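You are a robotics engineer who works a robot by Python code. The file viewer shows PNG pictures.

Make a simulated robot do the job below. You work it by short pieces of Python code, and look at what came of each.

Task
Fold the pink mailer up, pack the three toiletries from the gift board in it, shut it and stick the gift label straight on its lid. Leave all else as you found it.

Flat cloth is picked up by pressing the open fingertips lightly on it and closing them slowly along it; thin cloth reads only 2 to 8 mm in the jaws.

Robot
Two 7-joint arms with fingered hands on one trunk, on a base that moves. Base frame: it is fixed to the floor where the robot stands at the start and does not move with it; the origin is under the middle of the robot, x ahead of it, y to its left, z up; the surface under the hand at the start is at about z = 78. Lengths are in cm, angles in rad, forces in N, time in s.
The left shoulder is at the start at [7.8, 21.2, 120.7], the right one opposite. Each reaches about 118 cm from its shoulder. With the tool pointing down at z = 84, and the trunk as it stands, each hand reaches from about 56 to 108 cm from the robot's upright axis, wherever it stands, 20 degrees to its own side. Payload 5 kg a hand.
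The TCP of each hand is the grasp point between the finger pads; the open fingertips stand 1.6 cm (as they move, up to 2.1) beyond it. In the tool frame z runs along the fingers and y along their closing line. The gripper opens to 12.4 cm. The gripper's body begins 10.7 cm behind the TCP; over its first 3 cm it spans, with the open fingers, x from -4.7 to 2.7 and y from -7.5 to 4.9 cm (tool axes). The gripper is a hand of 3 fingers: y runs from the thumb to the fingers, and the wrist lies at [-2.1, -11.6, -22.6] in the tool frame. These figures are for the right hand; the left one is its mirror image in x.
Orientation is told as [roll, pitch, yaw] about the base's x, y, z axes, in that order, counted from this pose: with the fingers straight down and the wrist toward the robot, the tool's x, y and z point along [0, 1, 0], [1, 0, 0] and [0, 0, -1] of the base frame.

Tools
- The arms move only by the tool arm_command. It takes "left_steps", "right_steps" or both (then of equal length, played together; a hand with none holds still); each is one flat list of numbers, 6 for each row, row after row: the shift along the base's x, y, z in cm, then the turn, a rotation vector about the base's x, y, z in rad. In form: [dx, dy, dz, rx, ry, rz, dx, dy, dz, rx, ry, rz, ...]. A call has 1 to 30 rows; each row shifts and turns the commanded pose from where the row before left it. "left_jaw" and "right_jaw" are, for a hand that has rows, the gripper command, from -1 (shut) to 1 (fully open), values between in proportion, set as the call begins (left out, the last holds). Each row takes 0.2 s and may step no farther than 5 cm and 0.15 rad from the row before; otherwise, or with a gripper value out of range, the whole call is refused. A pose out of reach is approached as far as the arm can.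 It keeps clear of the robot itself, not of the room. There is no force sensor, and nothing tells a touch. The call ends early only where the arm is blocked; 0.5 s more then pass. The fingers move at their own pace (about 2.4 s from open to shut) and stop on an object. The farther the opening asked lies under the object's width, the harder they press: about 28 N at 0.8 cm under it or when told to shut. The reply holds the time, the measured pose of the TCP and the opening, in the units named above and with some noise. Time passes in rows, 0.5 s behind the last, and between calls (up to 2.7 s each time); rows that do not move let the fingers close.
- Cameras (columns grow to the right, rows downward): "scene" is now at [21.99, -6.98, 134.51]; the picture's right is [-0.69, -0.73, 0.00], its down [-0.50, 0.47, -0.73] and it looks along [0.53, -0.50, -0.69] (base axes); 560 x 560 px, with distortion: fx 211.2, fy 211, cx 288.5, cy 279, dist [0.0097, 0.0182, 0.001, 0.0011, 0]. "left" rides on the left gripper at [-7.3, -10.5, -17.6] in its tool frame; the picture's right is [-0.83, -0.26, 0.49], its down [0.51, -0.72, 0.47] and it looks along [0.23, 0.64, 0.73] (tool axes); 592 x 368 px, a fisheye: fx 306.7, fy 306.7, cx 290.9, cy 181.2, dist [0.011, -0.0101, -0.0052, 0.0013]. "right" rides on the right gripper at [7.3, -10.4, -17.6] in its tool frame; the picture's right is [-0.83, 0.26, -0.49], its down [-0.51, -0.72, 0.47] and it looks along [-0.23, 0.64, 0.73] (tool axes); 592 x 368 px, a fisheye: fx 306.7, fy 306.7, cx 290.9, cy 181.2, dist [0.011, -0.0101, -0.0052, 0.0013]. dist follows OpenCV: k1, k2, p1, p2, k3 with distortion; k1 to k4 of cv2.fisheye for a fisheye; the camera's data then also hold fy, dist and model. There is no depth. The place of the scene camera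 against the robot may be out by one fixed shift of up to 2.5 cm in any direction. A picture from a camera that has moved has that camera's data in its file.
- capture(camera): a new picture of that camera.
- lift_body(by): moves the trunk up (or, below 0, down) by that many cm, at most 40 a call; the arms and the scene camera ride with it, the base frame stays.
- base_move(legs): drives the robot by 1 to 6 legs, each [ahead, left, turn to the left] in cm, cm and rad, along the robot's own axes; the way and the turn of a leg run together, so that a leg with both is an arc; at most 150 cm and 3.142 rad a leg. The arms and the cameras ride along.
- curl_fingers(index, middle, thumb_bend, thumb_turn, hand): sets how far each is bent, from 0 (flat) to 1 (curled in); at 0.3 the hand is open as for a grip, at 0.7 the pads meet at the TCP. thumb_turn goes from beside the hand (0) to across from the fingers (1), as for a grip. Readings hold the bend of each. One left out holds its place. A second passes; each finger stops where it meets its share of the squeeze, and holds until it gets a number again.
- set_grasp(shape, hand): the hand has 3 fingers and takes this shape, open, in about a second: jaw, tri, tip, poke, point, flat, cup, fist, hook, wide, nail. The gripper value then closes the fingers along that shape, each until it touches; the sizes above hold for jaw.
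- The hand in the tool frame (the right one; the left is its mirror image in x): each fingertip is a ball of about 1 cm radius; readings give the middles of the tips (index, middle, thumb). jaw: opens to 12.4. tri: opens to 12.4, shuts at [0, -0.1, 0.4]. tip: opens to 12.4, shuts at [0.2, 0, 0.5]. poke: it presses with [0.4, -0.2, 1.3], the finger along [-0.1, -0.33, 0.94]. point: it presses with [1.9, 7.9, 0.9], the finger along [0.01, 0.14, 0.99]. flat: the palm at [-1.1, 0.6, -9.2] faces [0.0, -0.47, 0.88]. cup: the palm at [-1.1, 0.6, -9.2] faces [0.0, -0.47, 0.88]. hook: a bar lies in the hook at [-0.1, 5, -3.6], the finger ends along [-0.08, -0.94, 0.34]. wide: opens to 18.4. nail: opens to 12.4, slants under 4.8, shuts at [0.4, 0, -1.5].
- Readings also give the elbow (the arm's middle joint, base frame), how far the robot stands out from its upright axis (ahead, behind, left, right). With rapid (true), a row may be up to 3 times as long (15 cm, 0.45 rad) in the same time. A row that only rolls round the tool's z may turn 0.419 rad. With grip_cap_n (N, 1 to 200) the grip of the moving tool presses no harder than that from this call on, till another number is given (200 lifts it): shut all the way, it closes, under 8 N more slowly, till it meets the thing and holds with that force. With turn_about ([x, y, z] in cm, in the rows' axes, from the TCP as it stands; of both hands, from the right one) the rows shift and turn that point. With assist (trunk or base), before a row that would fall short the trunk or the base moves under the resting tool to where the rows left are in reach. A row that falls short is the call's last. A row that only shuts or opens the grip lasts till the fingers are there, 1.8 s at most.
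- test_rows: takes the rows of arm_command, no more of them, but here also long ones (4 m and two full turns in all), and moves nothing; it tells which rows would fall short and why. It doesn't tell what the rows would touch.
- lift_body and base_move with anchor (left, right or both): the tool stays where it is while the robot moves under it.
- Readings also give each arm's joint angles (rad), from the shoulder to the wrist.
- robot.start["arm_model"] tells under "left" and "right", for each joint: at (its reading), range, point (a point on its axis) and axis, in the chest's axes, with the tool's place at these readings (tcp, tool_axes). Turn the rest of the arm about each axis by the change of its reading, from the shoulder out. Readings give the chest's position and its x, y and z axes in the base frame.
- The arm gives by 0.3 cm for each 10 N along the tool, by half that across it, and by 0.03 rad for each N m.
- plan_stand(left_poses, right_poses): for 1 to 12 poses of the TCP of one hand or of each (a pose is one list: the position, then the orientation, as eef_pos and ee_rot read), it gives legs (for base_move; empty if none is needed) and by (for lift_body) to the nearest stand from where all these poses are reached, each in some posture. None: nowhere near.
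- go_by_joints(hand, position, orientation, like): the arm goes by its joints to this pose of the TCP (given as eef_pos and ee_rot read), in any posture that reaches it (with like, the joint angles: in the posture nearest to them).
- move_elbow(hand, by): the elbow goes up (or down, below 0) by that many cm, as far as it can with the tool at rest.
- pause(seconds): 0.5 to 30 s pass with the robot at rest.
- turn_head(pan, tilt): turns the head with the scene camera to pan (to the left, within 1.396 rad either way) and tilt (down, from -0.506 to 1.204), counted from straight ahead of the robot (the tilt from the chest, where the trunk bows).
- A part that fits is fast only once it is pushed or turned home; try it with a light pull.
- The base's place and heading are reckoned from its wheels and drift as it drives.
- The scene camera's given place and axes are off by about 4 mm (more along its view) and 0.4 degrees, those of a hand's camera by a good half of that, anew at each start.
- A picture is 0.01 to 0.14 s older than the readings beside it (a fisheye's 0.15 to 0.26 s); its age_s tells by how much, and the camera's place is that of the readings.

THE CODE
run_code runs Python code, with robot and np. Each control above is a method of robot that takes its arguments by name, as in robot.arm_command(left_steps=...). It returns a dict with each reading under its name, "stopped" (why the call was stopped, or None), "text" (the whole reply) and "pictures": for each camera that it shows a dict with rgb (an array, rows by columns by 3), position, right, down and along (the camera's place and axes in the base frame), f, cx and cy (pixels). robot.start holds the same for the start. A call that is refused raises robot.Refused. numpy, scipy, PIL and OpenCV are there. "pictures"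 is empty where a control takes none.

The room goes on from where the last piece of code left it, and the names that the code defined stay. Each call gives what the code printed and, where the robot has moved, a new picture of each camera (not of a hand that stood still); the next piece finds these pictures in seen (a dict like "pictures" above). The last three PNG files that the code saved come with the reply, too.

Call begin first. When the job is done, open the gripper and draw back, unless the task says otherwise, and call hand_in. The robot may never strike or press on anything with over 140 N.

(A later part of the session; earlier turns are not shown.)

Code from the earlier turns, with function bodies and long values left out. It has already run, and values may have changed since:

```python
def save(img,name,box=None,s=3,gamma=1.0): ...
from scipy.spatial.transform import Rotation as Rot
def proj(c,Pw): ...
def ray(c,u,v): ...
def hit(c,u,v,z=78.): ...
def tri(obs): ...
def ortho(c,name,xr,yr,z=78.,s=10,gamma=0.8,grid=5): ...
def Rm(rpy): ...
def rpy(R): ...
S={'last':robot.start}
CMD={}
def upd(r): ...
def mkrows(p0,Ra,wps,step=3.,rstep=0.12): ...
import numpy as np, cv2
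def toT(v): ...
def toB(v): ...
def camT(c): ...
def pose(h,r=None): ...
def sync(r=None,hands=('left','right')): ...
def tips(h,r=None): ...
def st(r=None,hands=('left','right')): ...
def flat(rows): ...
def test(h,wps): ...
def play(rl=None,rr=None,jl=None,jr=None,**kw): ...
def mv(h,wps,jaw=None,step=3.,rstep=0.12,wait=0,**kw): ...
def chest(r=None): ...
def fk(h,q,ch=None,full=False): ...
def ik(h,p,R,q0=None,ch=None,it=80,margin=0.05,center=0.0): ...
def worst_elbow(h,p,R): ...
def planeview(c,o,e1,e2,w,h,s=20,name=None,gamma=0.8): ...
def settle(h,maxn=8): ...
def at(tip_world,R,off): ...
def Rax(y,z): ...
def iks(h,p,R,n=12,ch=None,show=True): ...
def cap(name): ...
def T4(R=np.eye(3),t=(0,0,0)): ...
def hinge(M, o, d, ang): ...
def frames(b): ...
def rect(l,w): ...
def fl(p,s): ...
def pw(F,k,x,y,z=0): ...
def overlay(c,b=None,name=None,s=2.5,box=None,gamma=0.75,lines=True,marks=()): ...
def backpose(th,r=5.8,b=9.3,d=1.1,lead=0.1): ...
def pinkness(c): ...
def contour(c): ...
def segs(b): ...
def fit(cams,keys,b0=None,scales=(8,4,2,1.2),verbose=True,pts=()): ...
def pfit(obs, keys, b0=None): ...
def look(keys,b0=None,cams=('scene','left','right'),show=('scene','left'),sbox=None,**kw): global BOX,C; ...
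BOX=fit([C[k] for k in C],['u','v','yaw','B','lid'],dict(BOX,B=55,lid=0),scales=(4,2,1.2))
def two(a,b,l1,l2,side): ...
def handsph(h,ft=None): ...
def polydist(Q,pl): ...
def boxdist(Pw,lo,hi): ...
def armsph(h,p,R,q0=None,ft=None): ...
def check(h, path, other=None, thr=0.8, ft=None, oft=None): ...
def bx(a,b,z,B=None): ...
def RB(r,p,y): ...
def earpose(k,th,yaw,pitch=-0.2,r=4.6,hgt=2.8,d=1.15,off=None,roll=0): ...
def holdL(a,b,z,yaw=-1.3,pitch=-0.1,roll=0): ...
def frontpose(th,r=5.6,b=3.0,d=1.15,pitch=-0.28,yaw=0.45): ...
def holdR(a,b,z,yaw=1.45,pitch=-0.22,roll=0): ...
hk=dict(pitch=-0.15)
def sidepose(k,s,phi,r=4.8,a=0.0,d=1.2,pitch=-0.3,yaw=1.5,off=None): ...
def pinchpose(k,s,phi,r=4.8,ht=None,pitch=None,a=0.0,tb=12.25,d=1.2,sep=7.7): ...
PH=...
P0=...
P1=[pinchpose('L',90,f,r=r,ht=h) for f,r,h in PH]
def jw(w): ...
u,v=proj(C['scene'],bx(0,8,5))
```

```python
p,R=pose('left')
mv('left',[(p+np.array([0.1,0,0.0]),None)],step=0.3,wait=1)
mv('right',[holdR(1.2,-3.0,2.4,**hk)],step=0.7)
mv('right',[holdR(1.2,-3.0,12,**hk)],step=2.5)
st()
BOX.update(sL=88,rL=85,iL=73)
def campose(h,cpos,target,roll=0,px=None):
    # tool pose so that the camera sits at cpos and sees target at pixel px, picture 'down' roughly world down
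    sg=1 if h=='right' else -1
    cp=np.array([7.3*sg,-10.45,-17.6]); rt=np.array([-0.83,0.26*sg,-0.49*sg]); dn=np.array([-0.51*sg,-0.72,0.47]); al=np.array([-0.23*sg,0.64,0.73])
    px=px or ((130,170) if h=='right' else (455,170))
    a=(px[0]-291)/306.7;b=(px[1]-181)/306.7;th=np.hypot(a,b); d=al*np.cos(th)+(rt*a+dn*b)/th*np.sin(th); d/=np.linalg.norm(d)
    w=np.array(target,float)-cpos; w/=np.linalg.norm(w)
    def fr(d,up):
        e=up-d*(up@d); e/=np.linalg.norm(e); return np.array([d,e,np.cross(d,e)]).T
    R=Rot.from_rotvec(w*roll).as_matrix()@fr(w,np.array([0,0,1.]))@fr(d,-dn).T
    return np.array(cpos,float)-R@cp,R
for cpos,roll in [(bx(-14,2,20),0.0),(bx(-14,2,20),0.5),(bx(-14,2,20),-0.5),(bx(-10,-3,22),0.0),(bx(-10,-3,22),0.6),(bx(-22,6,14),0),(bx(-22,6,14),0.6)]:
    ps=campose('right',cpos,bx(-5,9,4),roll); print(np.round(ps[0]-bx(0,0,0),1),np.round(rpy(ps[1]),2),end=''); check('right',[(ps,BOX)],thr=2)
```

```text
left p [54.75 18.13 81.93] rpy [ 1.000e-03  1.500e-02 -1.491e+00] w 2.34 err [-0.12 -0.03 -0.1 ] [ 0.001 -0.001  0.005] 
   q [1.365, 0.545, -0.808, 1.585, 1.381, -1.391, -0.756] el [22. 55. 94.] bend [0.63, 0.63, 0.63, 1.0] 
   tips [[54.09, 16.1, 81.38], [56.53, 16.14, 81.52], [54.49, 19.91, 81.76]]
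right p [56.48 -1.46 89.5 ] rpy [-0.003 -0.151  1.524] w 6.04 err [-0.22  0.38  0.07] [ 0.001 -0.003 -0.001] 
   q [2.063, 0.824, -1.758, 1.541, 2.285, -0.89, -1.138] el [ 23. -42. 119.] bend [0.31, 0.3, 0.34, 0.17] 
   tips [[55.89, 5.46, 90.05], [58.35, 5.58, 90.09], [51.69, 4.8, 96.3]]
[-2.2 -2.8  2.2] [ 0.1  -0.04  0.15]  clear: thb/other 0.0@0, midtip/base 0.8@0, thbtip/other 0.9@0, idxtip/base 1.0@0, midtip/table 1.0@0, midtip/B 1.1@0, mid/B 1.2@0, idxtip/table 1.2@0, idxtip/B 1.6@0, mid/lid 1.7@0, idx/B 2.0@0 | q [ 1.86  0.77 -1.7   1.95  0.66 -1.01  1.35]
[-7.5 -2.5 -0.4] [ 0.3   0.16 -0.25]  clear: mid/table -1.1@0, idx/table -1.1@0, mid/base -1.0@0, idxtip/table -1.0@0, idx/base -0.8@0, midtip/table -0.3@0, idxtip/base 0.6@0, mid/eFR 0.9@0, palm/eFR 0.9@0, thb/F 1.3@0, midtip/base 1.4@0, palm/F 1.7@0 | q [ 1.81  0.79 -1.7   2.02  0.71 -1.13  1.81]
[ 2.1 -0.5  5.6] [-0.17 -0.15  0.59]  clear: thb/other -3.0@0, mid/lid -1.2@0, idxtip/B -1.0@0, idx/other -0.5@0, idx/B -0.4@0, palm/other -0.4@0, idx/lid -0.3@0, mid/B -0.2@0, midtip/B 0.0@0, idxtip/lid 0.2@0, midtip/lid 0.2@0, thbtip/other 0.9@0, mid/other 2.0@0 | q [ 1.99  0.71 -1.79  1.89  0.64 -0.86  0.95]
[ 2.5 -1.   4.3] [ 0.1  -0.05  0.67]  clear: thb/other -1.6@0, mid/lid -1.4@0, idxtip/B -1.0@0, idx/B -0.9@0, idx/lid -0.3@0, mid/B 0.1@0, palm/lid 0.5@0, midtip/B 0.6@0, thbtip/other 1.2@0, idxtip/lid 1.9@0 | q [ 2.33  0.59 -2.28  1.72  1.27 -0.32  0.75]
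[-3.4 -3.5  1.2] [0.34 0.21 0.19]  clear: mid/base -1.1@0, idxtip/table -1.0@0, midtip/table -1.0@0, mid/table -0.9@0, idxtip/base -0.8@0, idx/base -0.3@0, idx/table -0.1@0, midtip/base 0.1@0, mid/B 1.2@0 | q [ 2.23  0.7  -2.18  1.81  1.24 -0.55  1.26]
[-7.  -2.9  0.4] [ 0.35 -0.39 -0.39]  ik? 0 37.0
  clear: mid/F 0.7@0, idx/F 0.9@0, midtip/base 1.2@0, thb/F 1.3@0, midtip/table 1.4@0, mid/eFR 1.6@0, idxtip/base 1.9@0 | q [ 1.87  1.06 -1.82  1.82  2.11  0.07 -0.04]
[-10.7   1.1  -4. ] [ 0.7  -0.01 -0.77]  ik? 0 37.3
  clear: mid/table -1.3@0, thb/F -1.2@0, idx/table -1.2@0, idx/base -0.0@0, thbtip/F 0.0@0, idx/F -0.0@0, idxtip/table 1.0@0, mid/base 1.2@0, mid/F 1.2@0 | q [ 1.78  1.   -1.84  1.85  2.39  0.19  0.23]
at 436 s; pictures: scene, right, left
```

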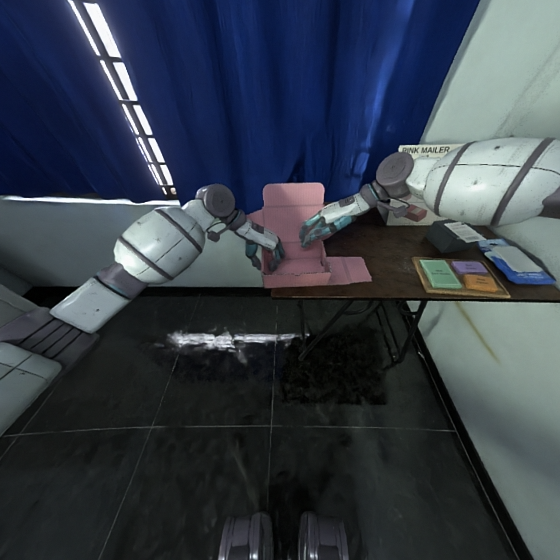

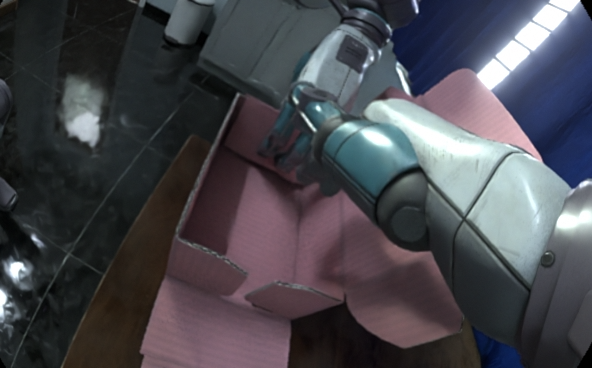

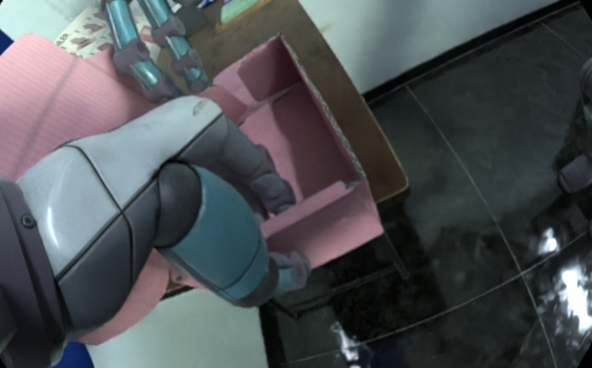

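```python
mv('right',[holdR(-1,-4,12,pitch=-0.15,yaw=1.1)],step=2.5,wait=2)
look([],show=('right',))
BOX.update(sL=90,rL=90,iL=80)
overlay(C['right'],name='a.png',s=5,box=(120,40,360,230),lines=False,gamma=0.6)
overlay(C['right'],name='b.png',s=5,box=(120,40,360,230),gamma=0.6)
st()
```

```text
left p [54.8  18.13 81.93] rpy [ 0.     0.013 -1.494] w 2.31 err [-0.07 -0.02 -0.1 ] [-0.001 -0.     0.002] 
   q [1.353, 0.543, -0.813, 1.576, 1.381, -1.382, -0.766] el [21. 55. 95.] bend [0.63, 0.63, 0.63, 1.0] 
   tips [[54.13, 16.1, 81.38], [56.58, 16.13, 81.52], [54.54, 19.92, 81.75]]
right p [52.08 -2.41 89.28] rpy [-0.002 -0.151  1.175] w 6.04 err [-0.14 -0.06 -0.15] [ 0.    -0.002 -0.   ] 
   q [2.168, 0.955, -1.932, 1.829, 1.974, -0.546, -0.593] el [ 18. -47. 123.] bend [0.31, 0.3, 0.34, 0.17] 
   tips [[53.89, 4.3, 89.83], [56.24, 3.57, 89.87], [49.73, 5.1, 96.08]]
at 438 s; pictures: scene, right, a.png, b.png
```

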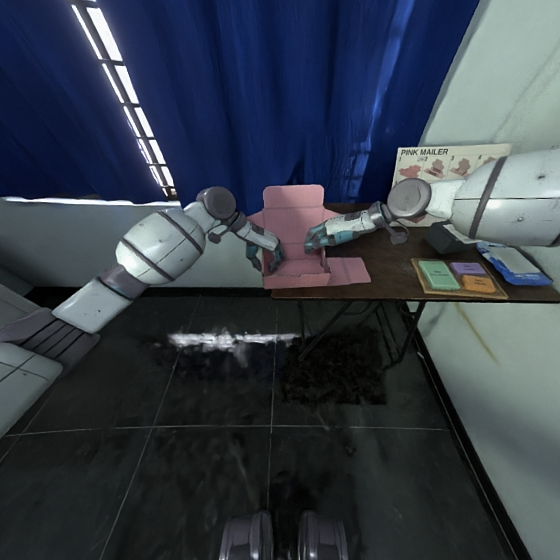

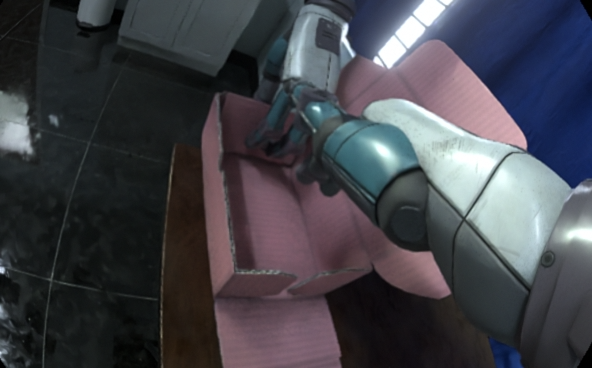

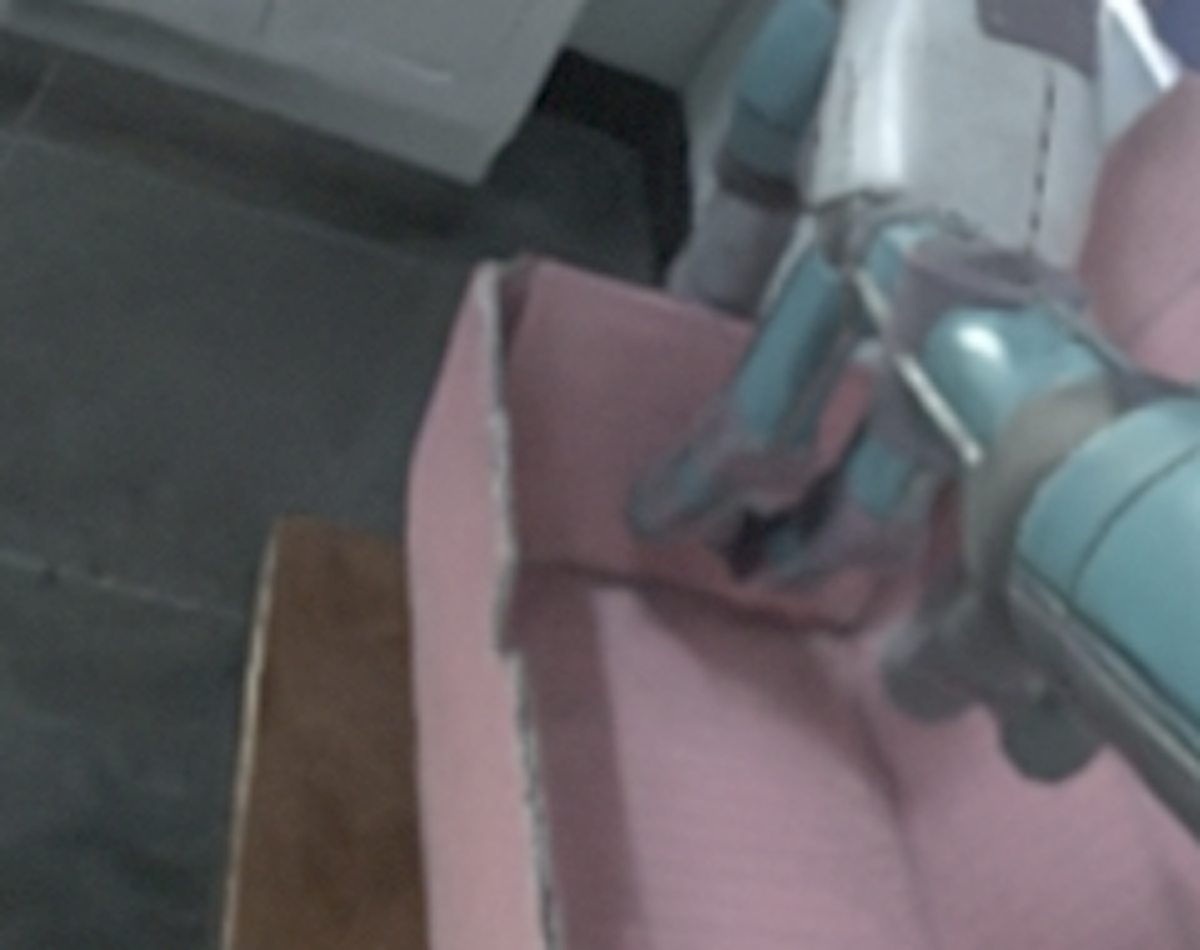

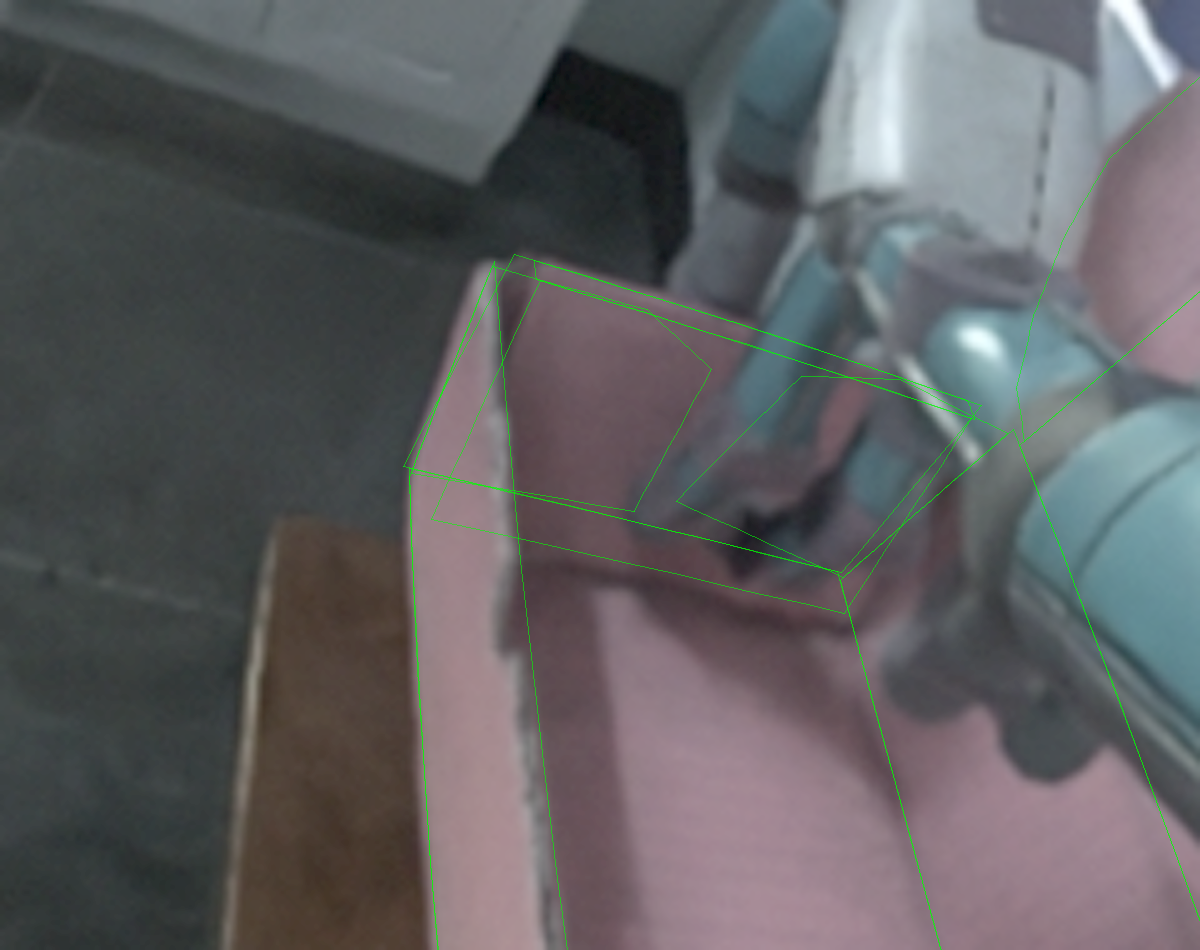

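```python
mv('left',[],jaw=-1,wait=6,grip_cap_n=200)
print(S['last']['left_gripper_width'],S['last']['left_fingertips'])
p=CMD['left'][0]
mv('left',[(p+np.array([0,0.2,0.3]),None)],step=0.2,wait=4)
print(S['last']['left_gripper_width'],S['last']['left_fingertips'])
look([],show=('right',))
overlay(C['right'],name='a.png',s=5,box=(120,40,360,230),lines=False,gamma=0.6)
st(hands=['left'])
```

```text
2.14 [[-0.91, 1.99, 0.5], [1.53, 2.06, 0.29], [-0.07, -1.63, 0.12]]
2.13 [[-0.91, 1.99, 0.5], [1.53, 2.06, 0.29], [-0.07, -1.63, 0.12]]
left p [54.56 18.33 82.36] rpy [-1.000e-03  1.400e-02 -1.492e+00] w 2.13 err [-0.31 -0.03  0.03] [-0.001  0.001  0.004] 
   q [1.353, 0.548, -0.81, 1.581, 1.382, -1.386, -0.764] el [21. 56. 95.] bend [0.64, 0.63, 0.64, 1.0] 
   tips [[53.81, 16.28, 81.83], [56.25, 16.4, 82.04], [54.36, 19.95, 82.26]]
at 441 s; pictures: scene, left, a.png
```

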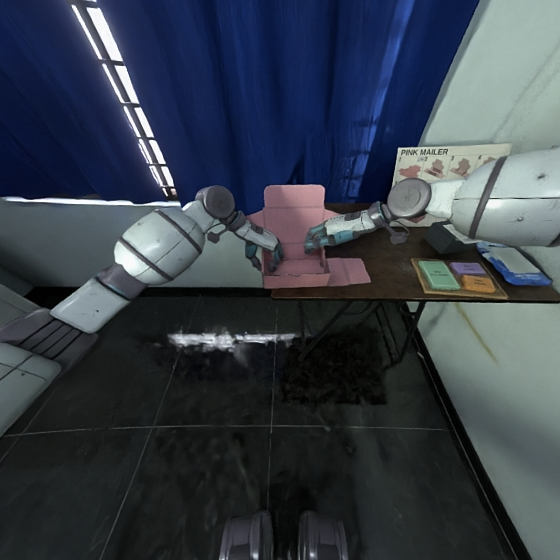

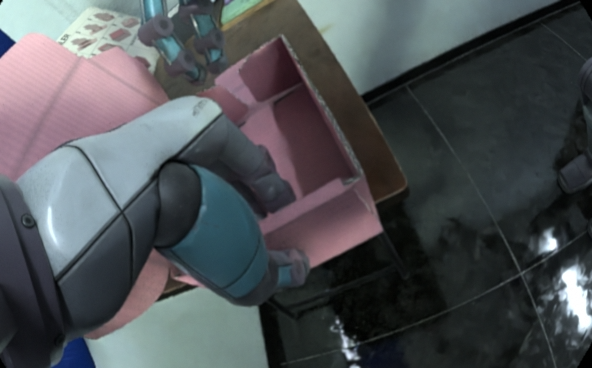

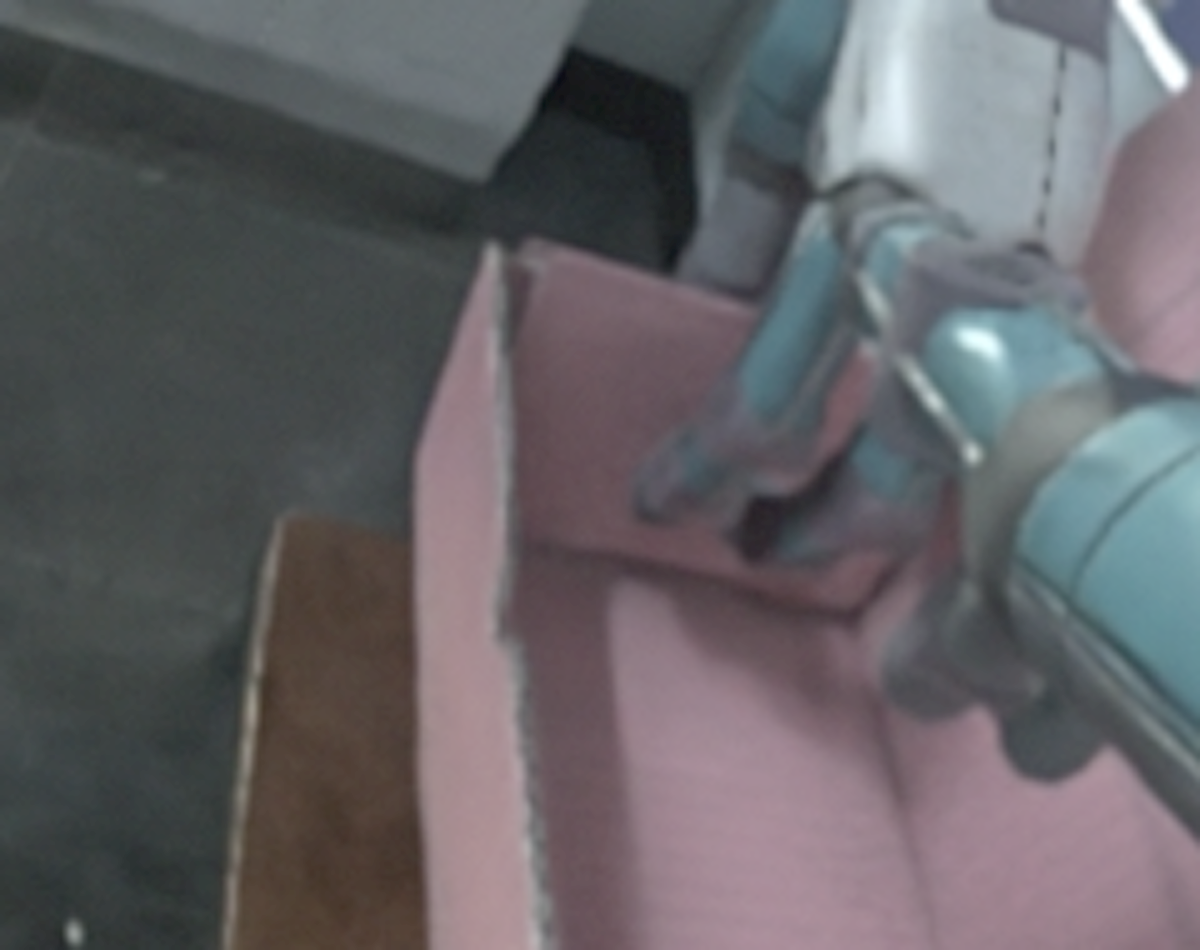

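```python
def inbox(Pw): F=frames(BOX)['base']; return np.round((np.array(Pw)-F[:3,3])@F[:3,:3],2)
for u,v in ((240,151.4),(290,162.4)): print(inbox(hit(C['right'],u,v,78.5)))
mv('left',[(CMD['left'][0]+np.array([0,0,-0.35]),None)],step=0.2)
mv('right',[holdR(1.2,-3.0,12,**hk),holdR(1.2,-3.0,2.4,**hk)],step=2.5)
mv('right',[holdR(1.2,-3.0,0.3,**hk)],step=0.6,wait=1)
print(inbox(tips('left')))
mv('left',[],jaw=jw(3.6),wait=4)
print(S['last']['left_gripper_width'],inbox(tips('left')))
look([],show=('right',)); overlay(C['right'],name='a.png',s=4,box=(200,0,480,200),lines=False,gamma=0.6)
overlay(C['left'],name='c.png',s=4,box=(160,100,450,368),lines=False,gamma=0.6)
st()
```

```text
[-1.58  8.64  0.4 ]
[6.46 8.75 0.4 ]
[[-1.31  8.45  3.48]
 [ 1.2   8.35  3.61]
 [-0.5  11.95  3.75]]
3.7 [[-1.17  7.64  3.37]
 [ 1.17  7.42  3.35]
 [-0.43 13.28  3.6 ]]
left p [54.74 18.36 81.98] rpy [ 0.002  0.016 -1.493] w 3.7 err [-0.13  0.01 -0.  ] [ 0.002 -0.002  0.003] 
   q [1.353, 0.545, -0.812, 1.573, 1.381, -1.384, -0.77] el [21. 55. 95.] bend [0.59, 0.58, 0.58, 1.0] 
   tips [[54.2, 15.61, 81.47], [56.55, 15.56, 81.45], [54.52, 21.29, 81.7]]
right p [56.67 -1.61 78.49] rpy [-0.008 -0.184  1.528] w 6.05 err [-0.04  0.24  0.76] [ 0.034 -0.009  0.002] 
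   q [1.859, 0.78, -1.717, 1.431, 2.299, -0.824, -1.312] el [ 24. -41. 113.] bend [0.33, 0.3, 0.34, 0.17] 
   tips [[56.03, 5.24, 79.27], [58.5, 5.49, 79.29], [51.81, 4.41, 85.46]]
at 448 s; pictures: scene, right, left, a.png, c.png
```

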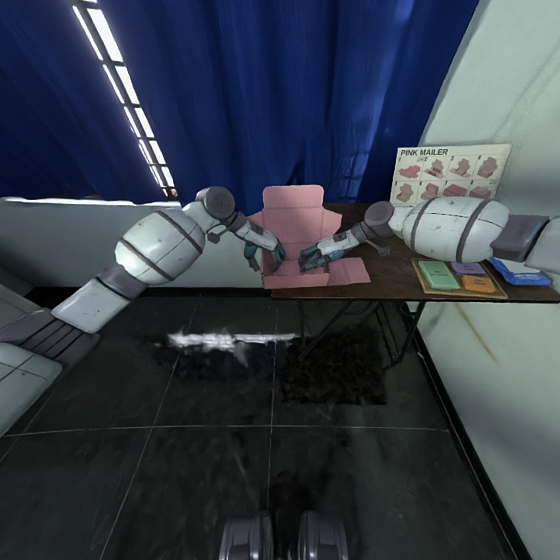

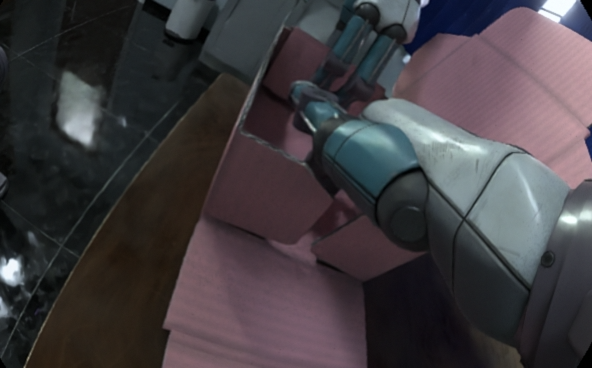

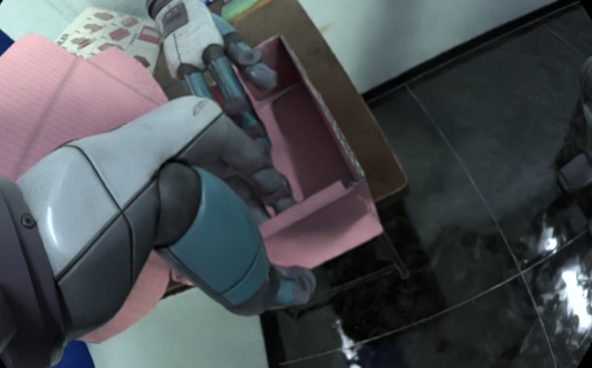

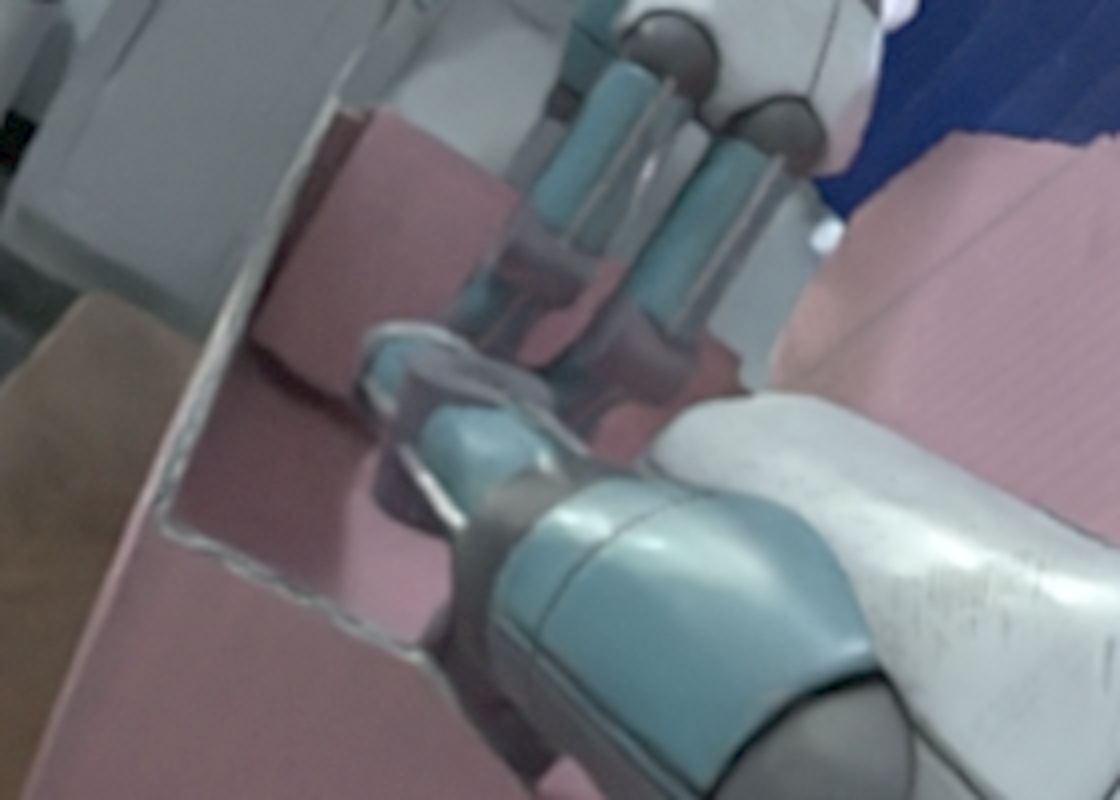

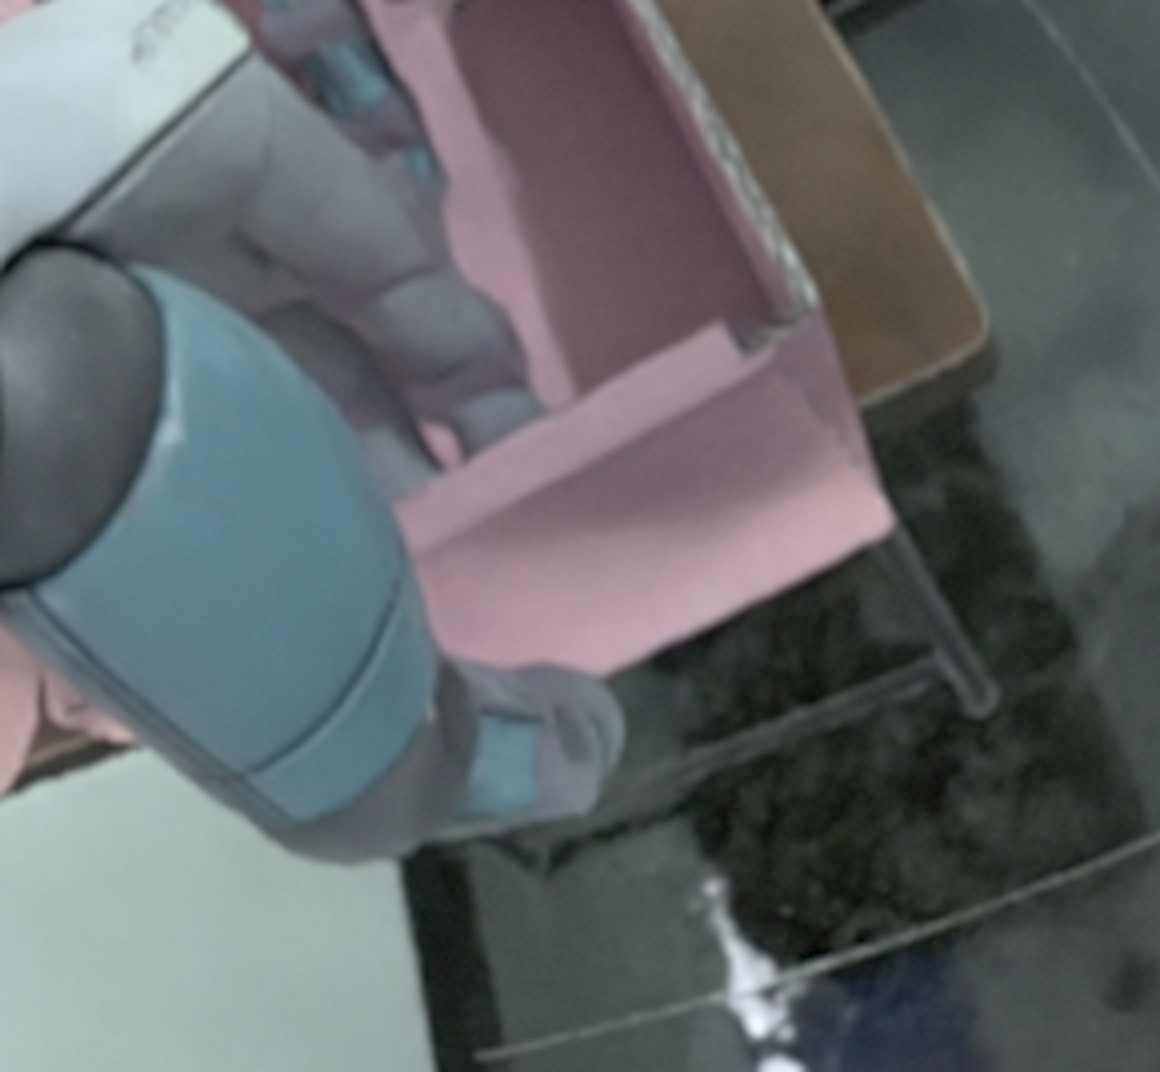

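```python
RP=P1[-1][0][1]@Rot.from_euler('x',0).as_matrix()
RP=RB(0,0,-np.pi/2)
mv('left',[(bx(-0.3,9.7,3.8),RP)],jaw=jw(4.5),step=0.5,wait=1)
mv('left',[(bx(-0.3,9.7,2.05),RP)],step=0.5,wait=1)
print(S['last']['left_gripper_width'],inbox(tips('left')).tolist(),np.round(pose('left')[0]-CMD['left'][0],2))
mv('left',[(bx(-0.3,10.0,2.05),RP)],jaw=jw(3.5),step=0.5,wait=1)
print(S['last']['left_gripper_width'],inbox(tips('left')).tolist(),np.round(pose('left')[0]-CMD['left'][0],2))
mv('left',[(bx(-0.3,10.4,2.15),RP)],jaw=-1,step=0.15,wait=5)
print(S['last']['left_gripper_width'],inbox(tips('left')).tolist(),np.round(pose('left')[0]-CMD['left'][0],2))
look([],show=('right',)); overlay(C['right'],name='a.png',s=4,box=(200,0,480,200),lines=False,gamma=0.6)
overlay(C['left'],name='c.png',s=4,box=(160,100,450,368),lines=False,gamma=0.6)
```

```text
4.52 [[-1.29, 6.26, 1.66], [1.01, 6.29, 1.55], [-0.45, 12.82, 1.85]] [-0.16 -0.2   0.13]
3.41 [[-1.3, 8.24, 1.69], [1.05, 7.93, 1.68], [-0.57, 12.16, 1.9]] [-0.14  0.23 -0.05]
1.54 [[-1.22, 9.11, 1.66], [1.16, 8.97, 1.7], [-0.47, 11.54, 1.86]] [-0.1   0.29 -0.2 ]
at 454 s; pictures: scene, left, a.png, c.png
```

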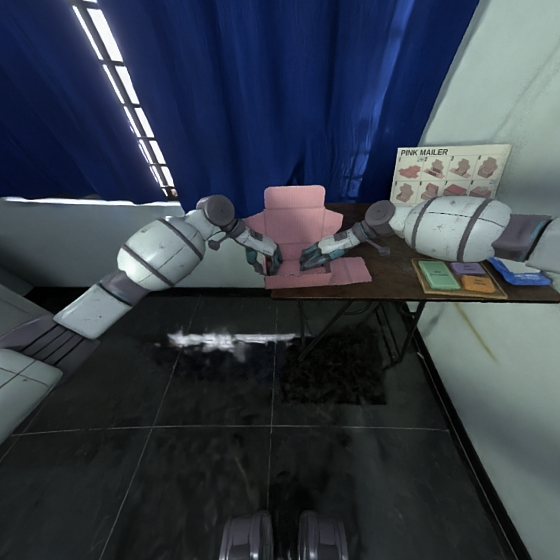

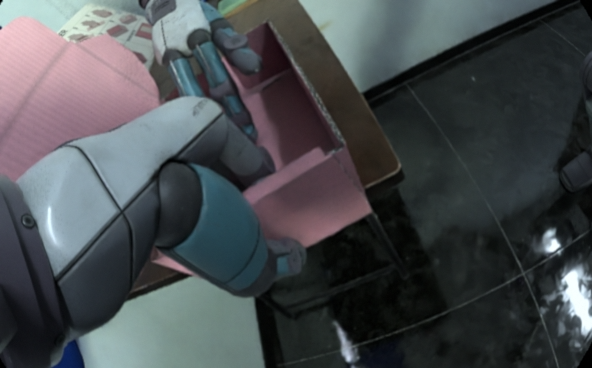

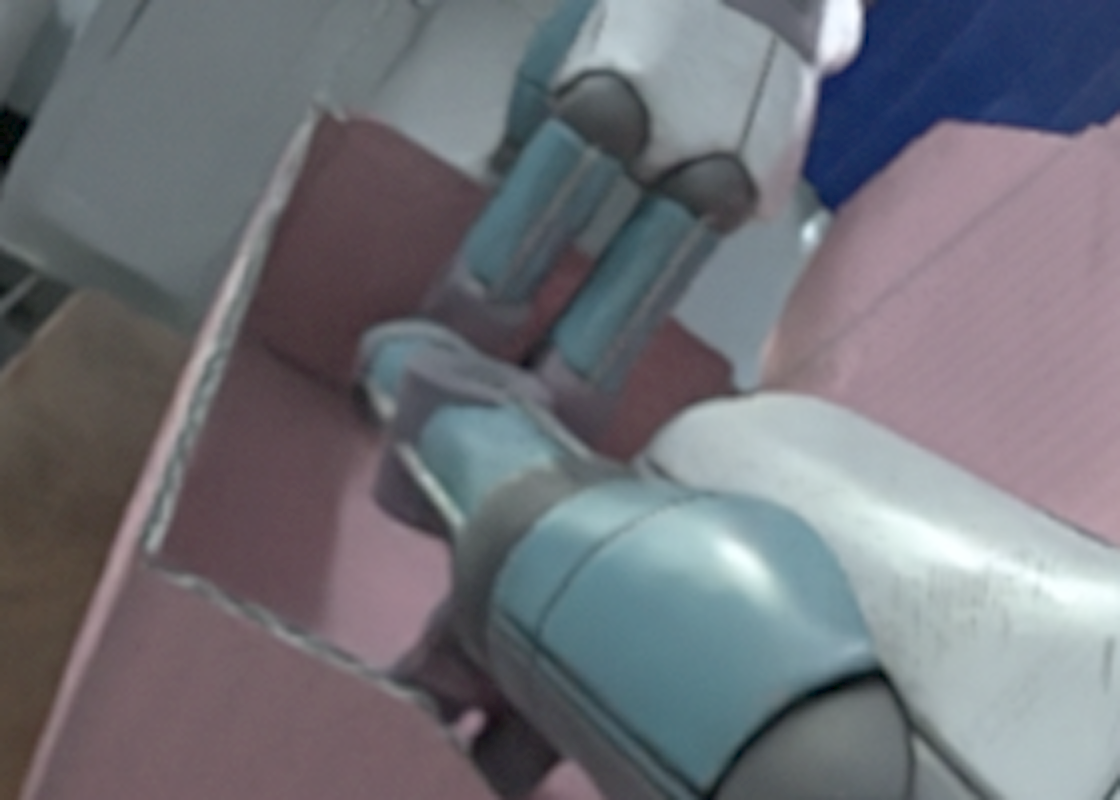

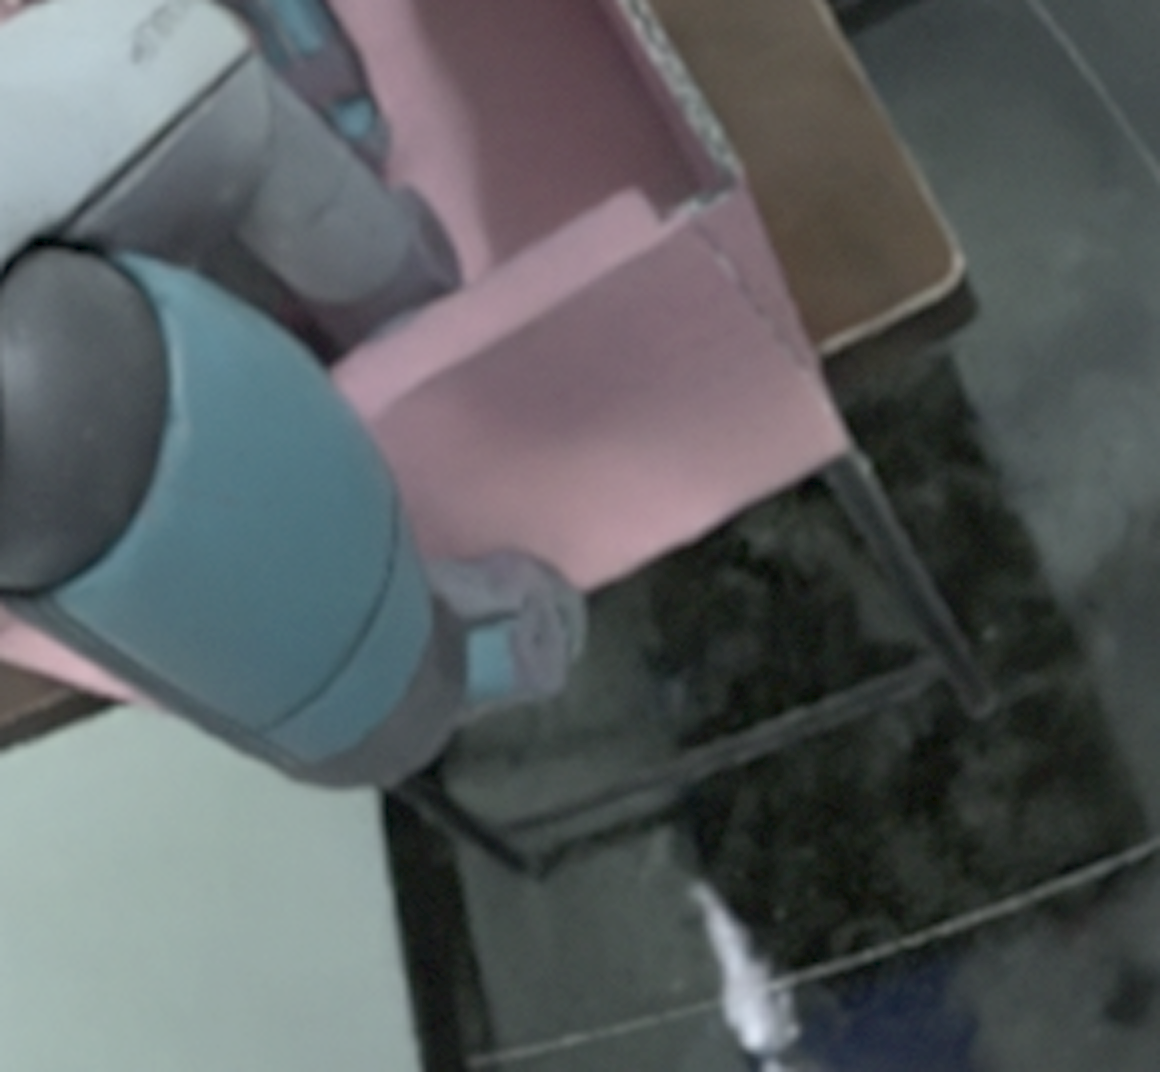

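```python
mv('left',[],jaw=jw(4.5),wait=5)
mv('left',[(bx(-0.3,10.2,11),RP)],step=1.5)
mv('right',[holdR(1.2,-3.0,2.4,**hk)],step=0.7)
mv('right',[holdR(1.2,-3.0,12,**hk),holdR(-1,-6,13,pitch=-0.15,yaw=1.1)],step=2.5)
mv('left',[(bx(-4,16,16),RB(0,0,-1.2))],step=2.5,wait=2)
look(['u','v','yaw','F','B'],dict(sL=90,rL=90,iL=90),scales=(4,2,1.2),show=('scene','right','left'))
overlay(C['right'],name='b.png',s=4,box=(100,30,400,330),lines=False,gamma=0.6)
```

```text
{'u': 55.94, 'v': 7.85, 'yaw': 0.069, 'F': 83.82, 'B': 84.19} n 1169 med 0.44
at 463 s; pictures: scene, right, left, a.png, c.png, b.png
```

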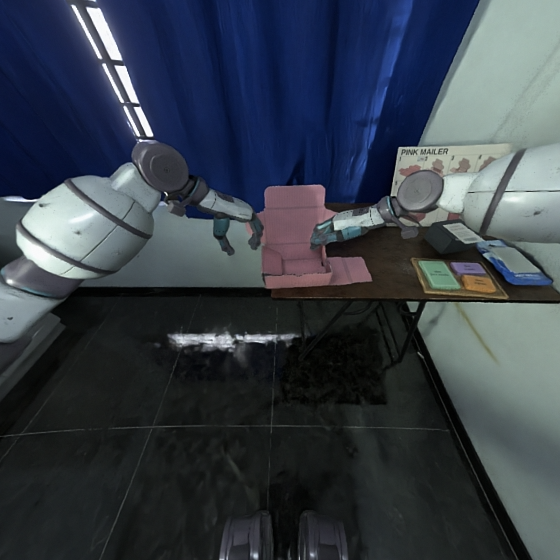

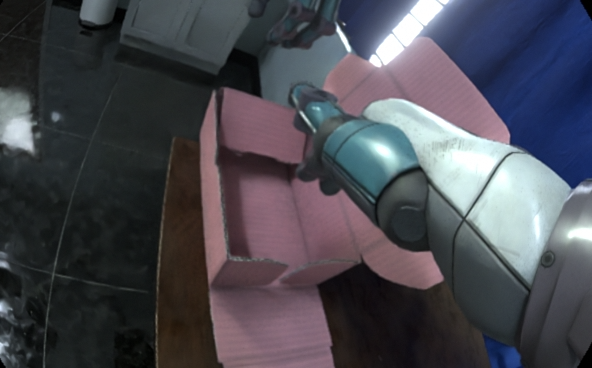

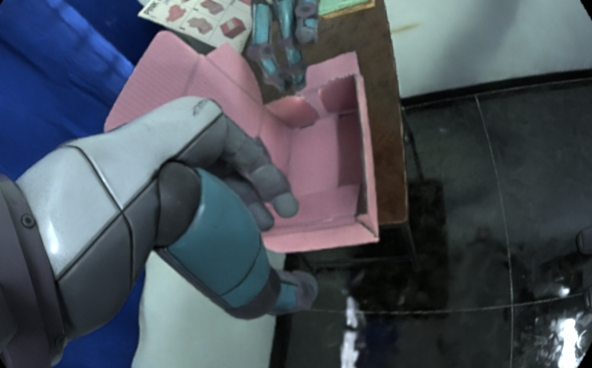

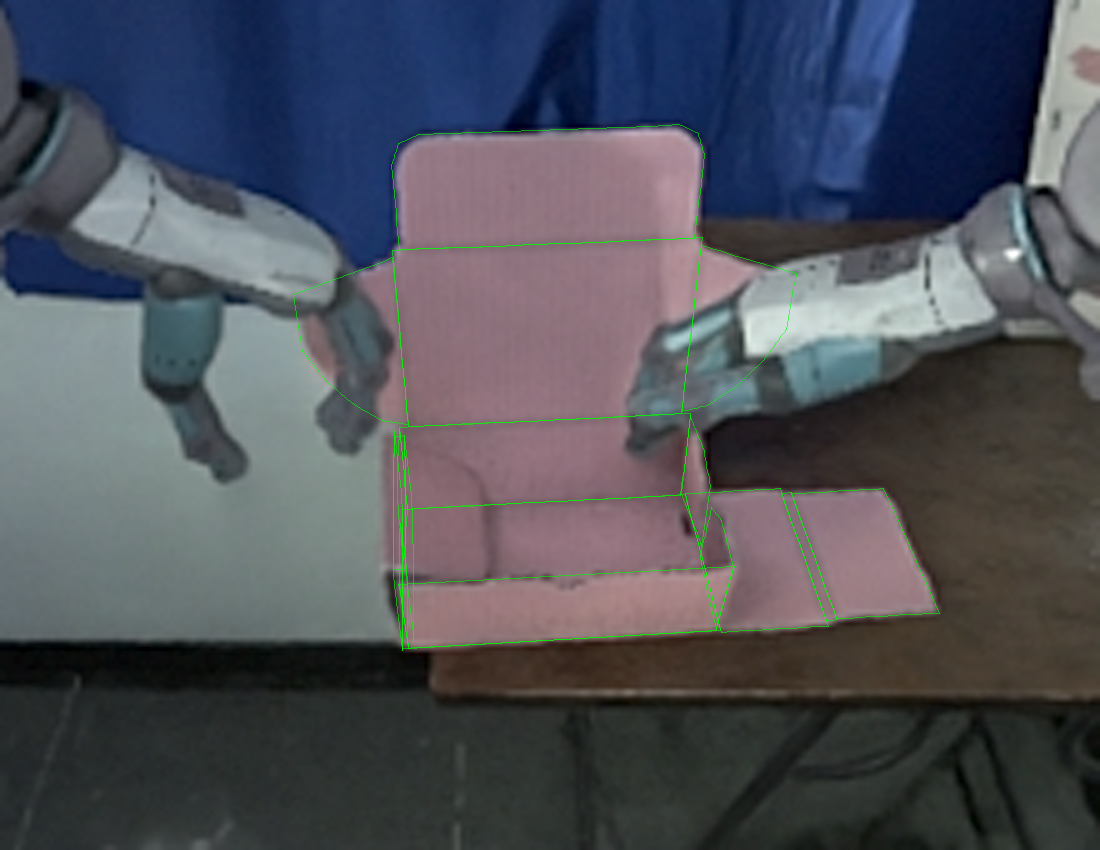

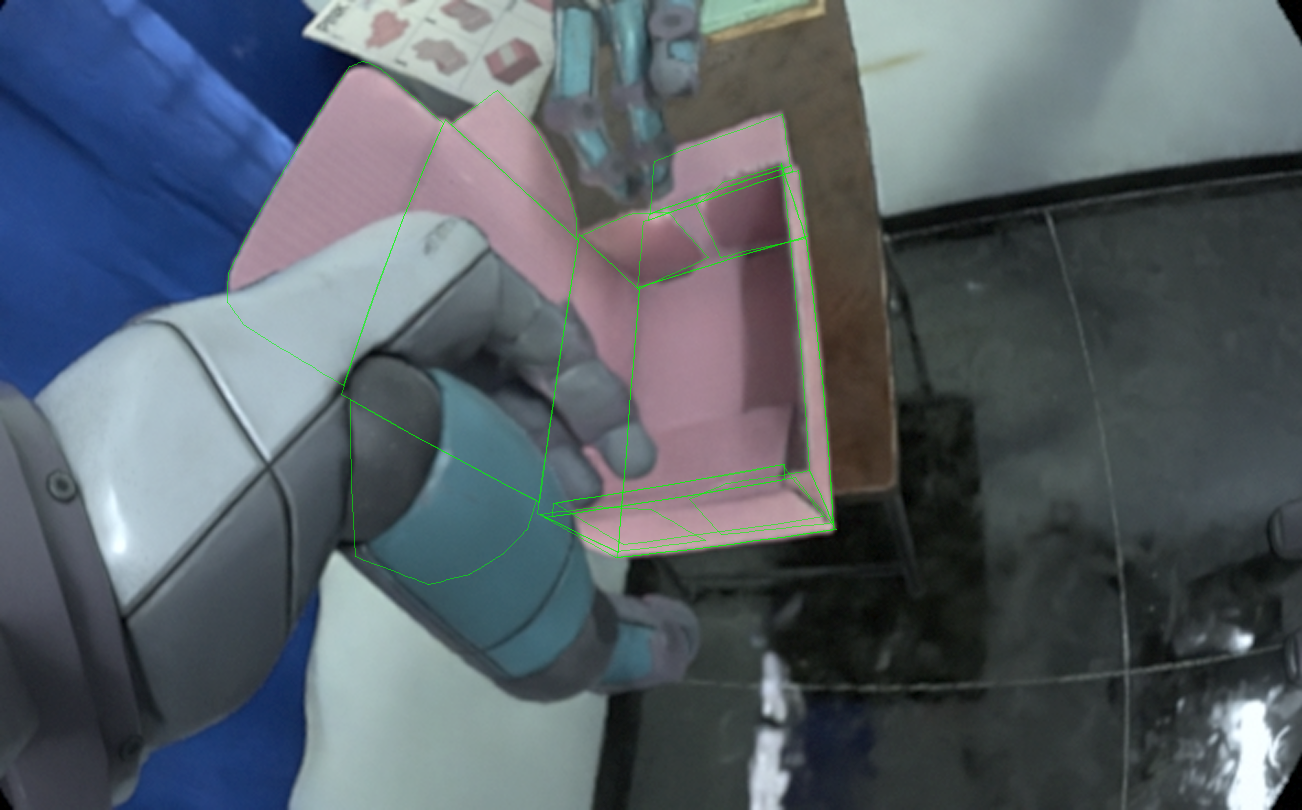

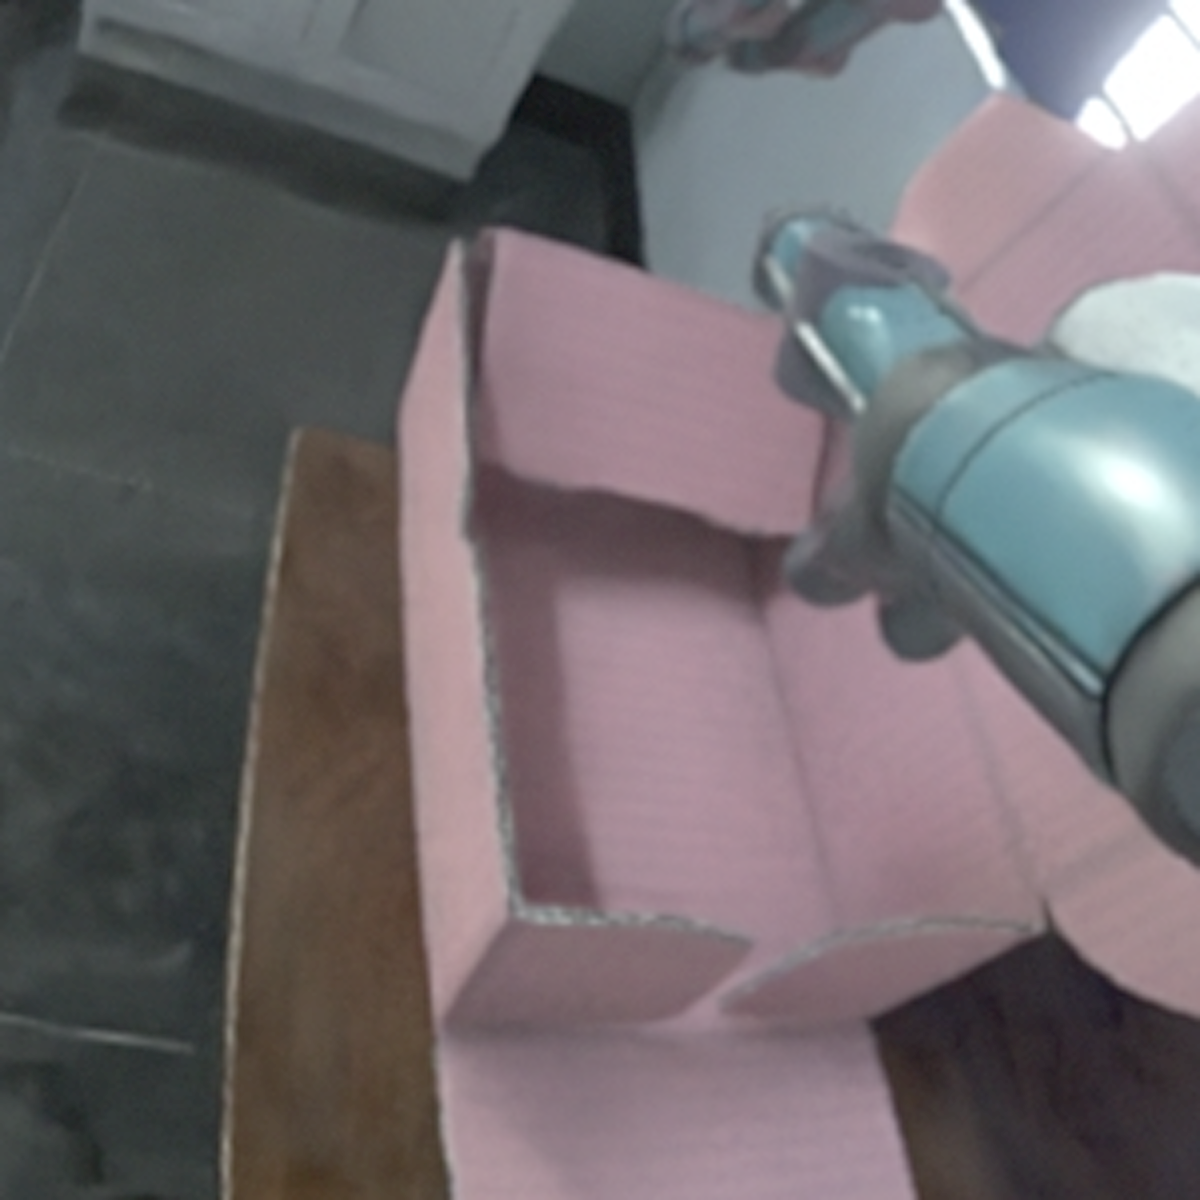

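```python
BOX.update(sL=82,rL=70,iL=68)
mv('right',[holdR(-1,-16,15,pitch=-0.15,yaw=1.1)],step=3)
cands=[]
for cpos,tg,px in [(bx(-17,10,17),bx(-6,9.5,6),(490,200)),(bx(-20,10,11),bx(-6,9.5,6),(490,200)),(bx(-12,9,19),bx(-5,9,5),(490,220))]:
  for roll in (-0.5,0,0.5):
    ps=campose('left',cpos,tg,roll,px); cands.append(ps); print(len(cands)-1,inbox(ps[0]),np.round(rpy(ps[1]),2),end=''); check('left',[(ps,BOX)],thr=2)
```

```text
0 [-11.09  19.42  -1.67] [-0.4  -0.04  1.1 ]  clear:  | q [ 0.77  0.46 -0.68  2.18 -0.25 -1.87  1.83]
1 [-6.86 22.53  2.42] [-0.18 -0.31  0.7 ]  clear:  | q [ 0.84  0.55 -0.7   2.18 -0.29 -1.74  1.39]
2 [-2.16 22.43  7.13] [ 0.17 -0.46  0.22]  clear:  | q [ 0.96  0.61 -0.75  2.15 -0.26 -1.58  0.97]
3 [-6.73 19.21 -3.53] [-0.8  -0.24  1.16]  clear:  | q [ 0.33 -0.19 -0.16  2.06 -0.87 -0.91  1.53]
4 [-4.67 22.43  1.91] [-0.52 -0.63  0.87]  clear:  | q [ 0.39 -0.02 -0.22  2.1  -0.91 -0.89  1.21]
5 [-2.43 22.47  8.18] [ 0.04 -0.89  0.31]  clear:  | q [ 0.49  0.18 -0.34  2.14 -0.9  -0.91  0.88]
6 [-11.85  19.21  -0.18] [-0.15  0.07  1.17]  ik? 0 15.8
  clear:  | q [ 0.54  0.35 -0.4   2.18 -0.24 -1.6   1.57]
7 [-6.55 22.01  2.47] [-0.01 -0.1   0.72]  clear:  | q [ 1.25  0.69 -1.04  2.08  0.23 -1.93  1.65]
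8 [-0.69 21.63  5.4 ] [ 0.19 -0.19  0.24]  clear:  | q [ 1.13  0.59 -0.8   2.03  0.05 -1.72  0.95]
at 464 s; pictures: scene, right
```

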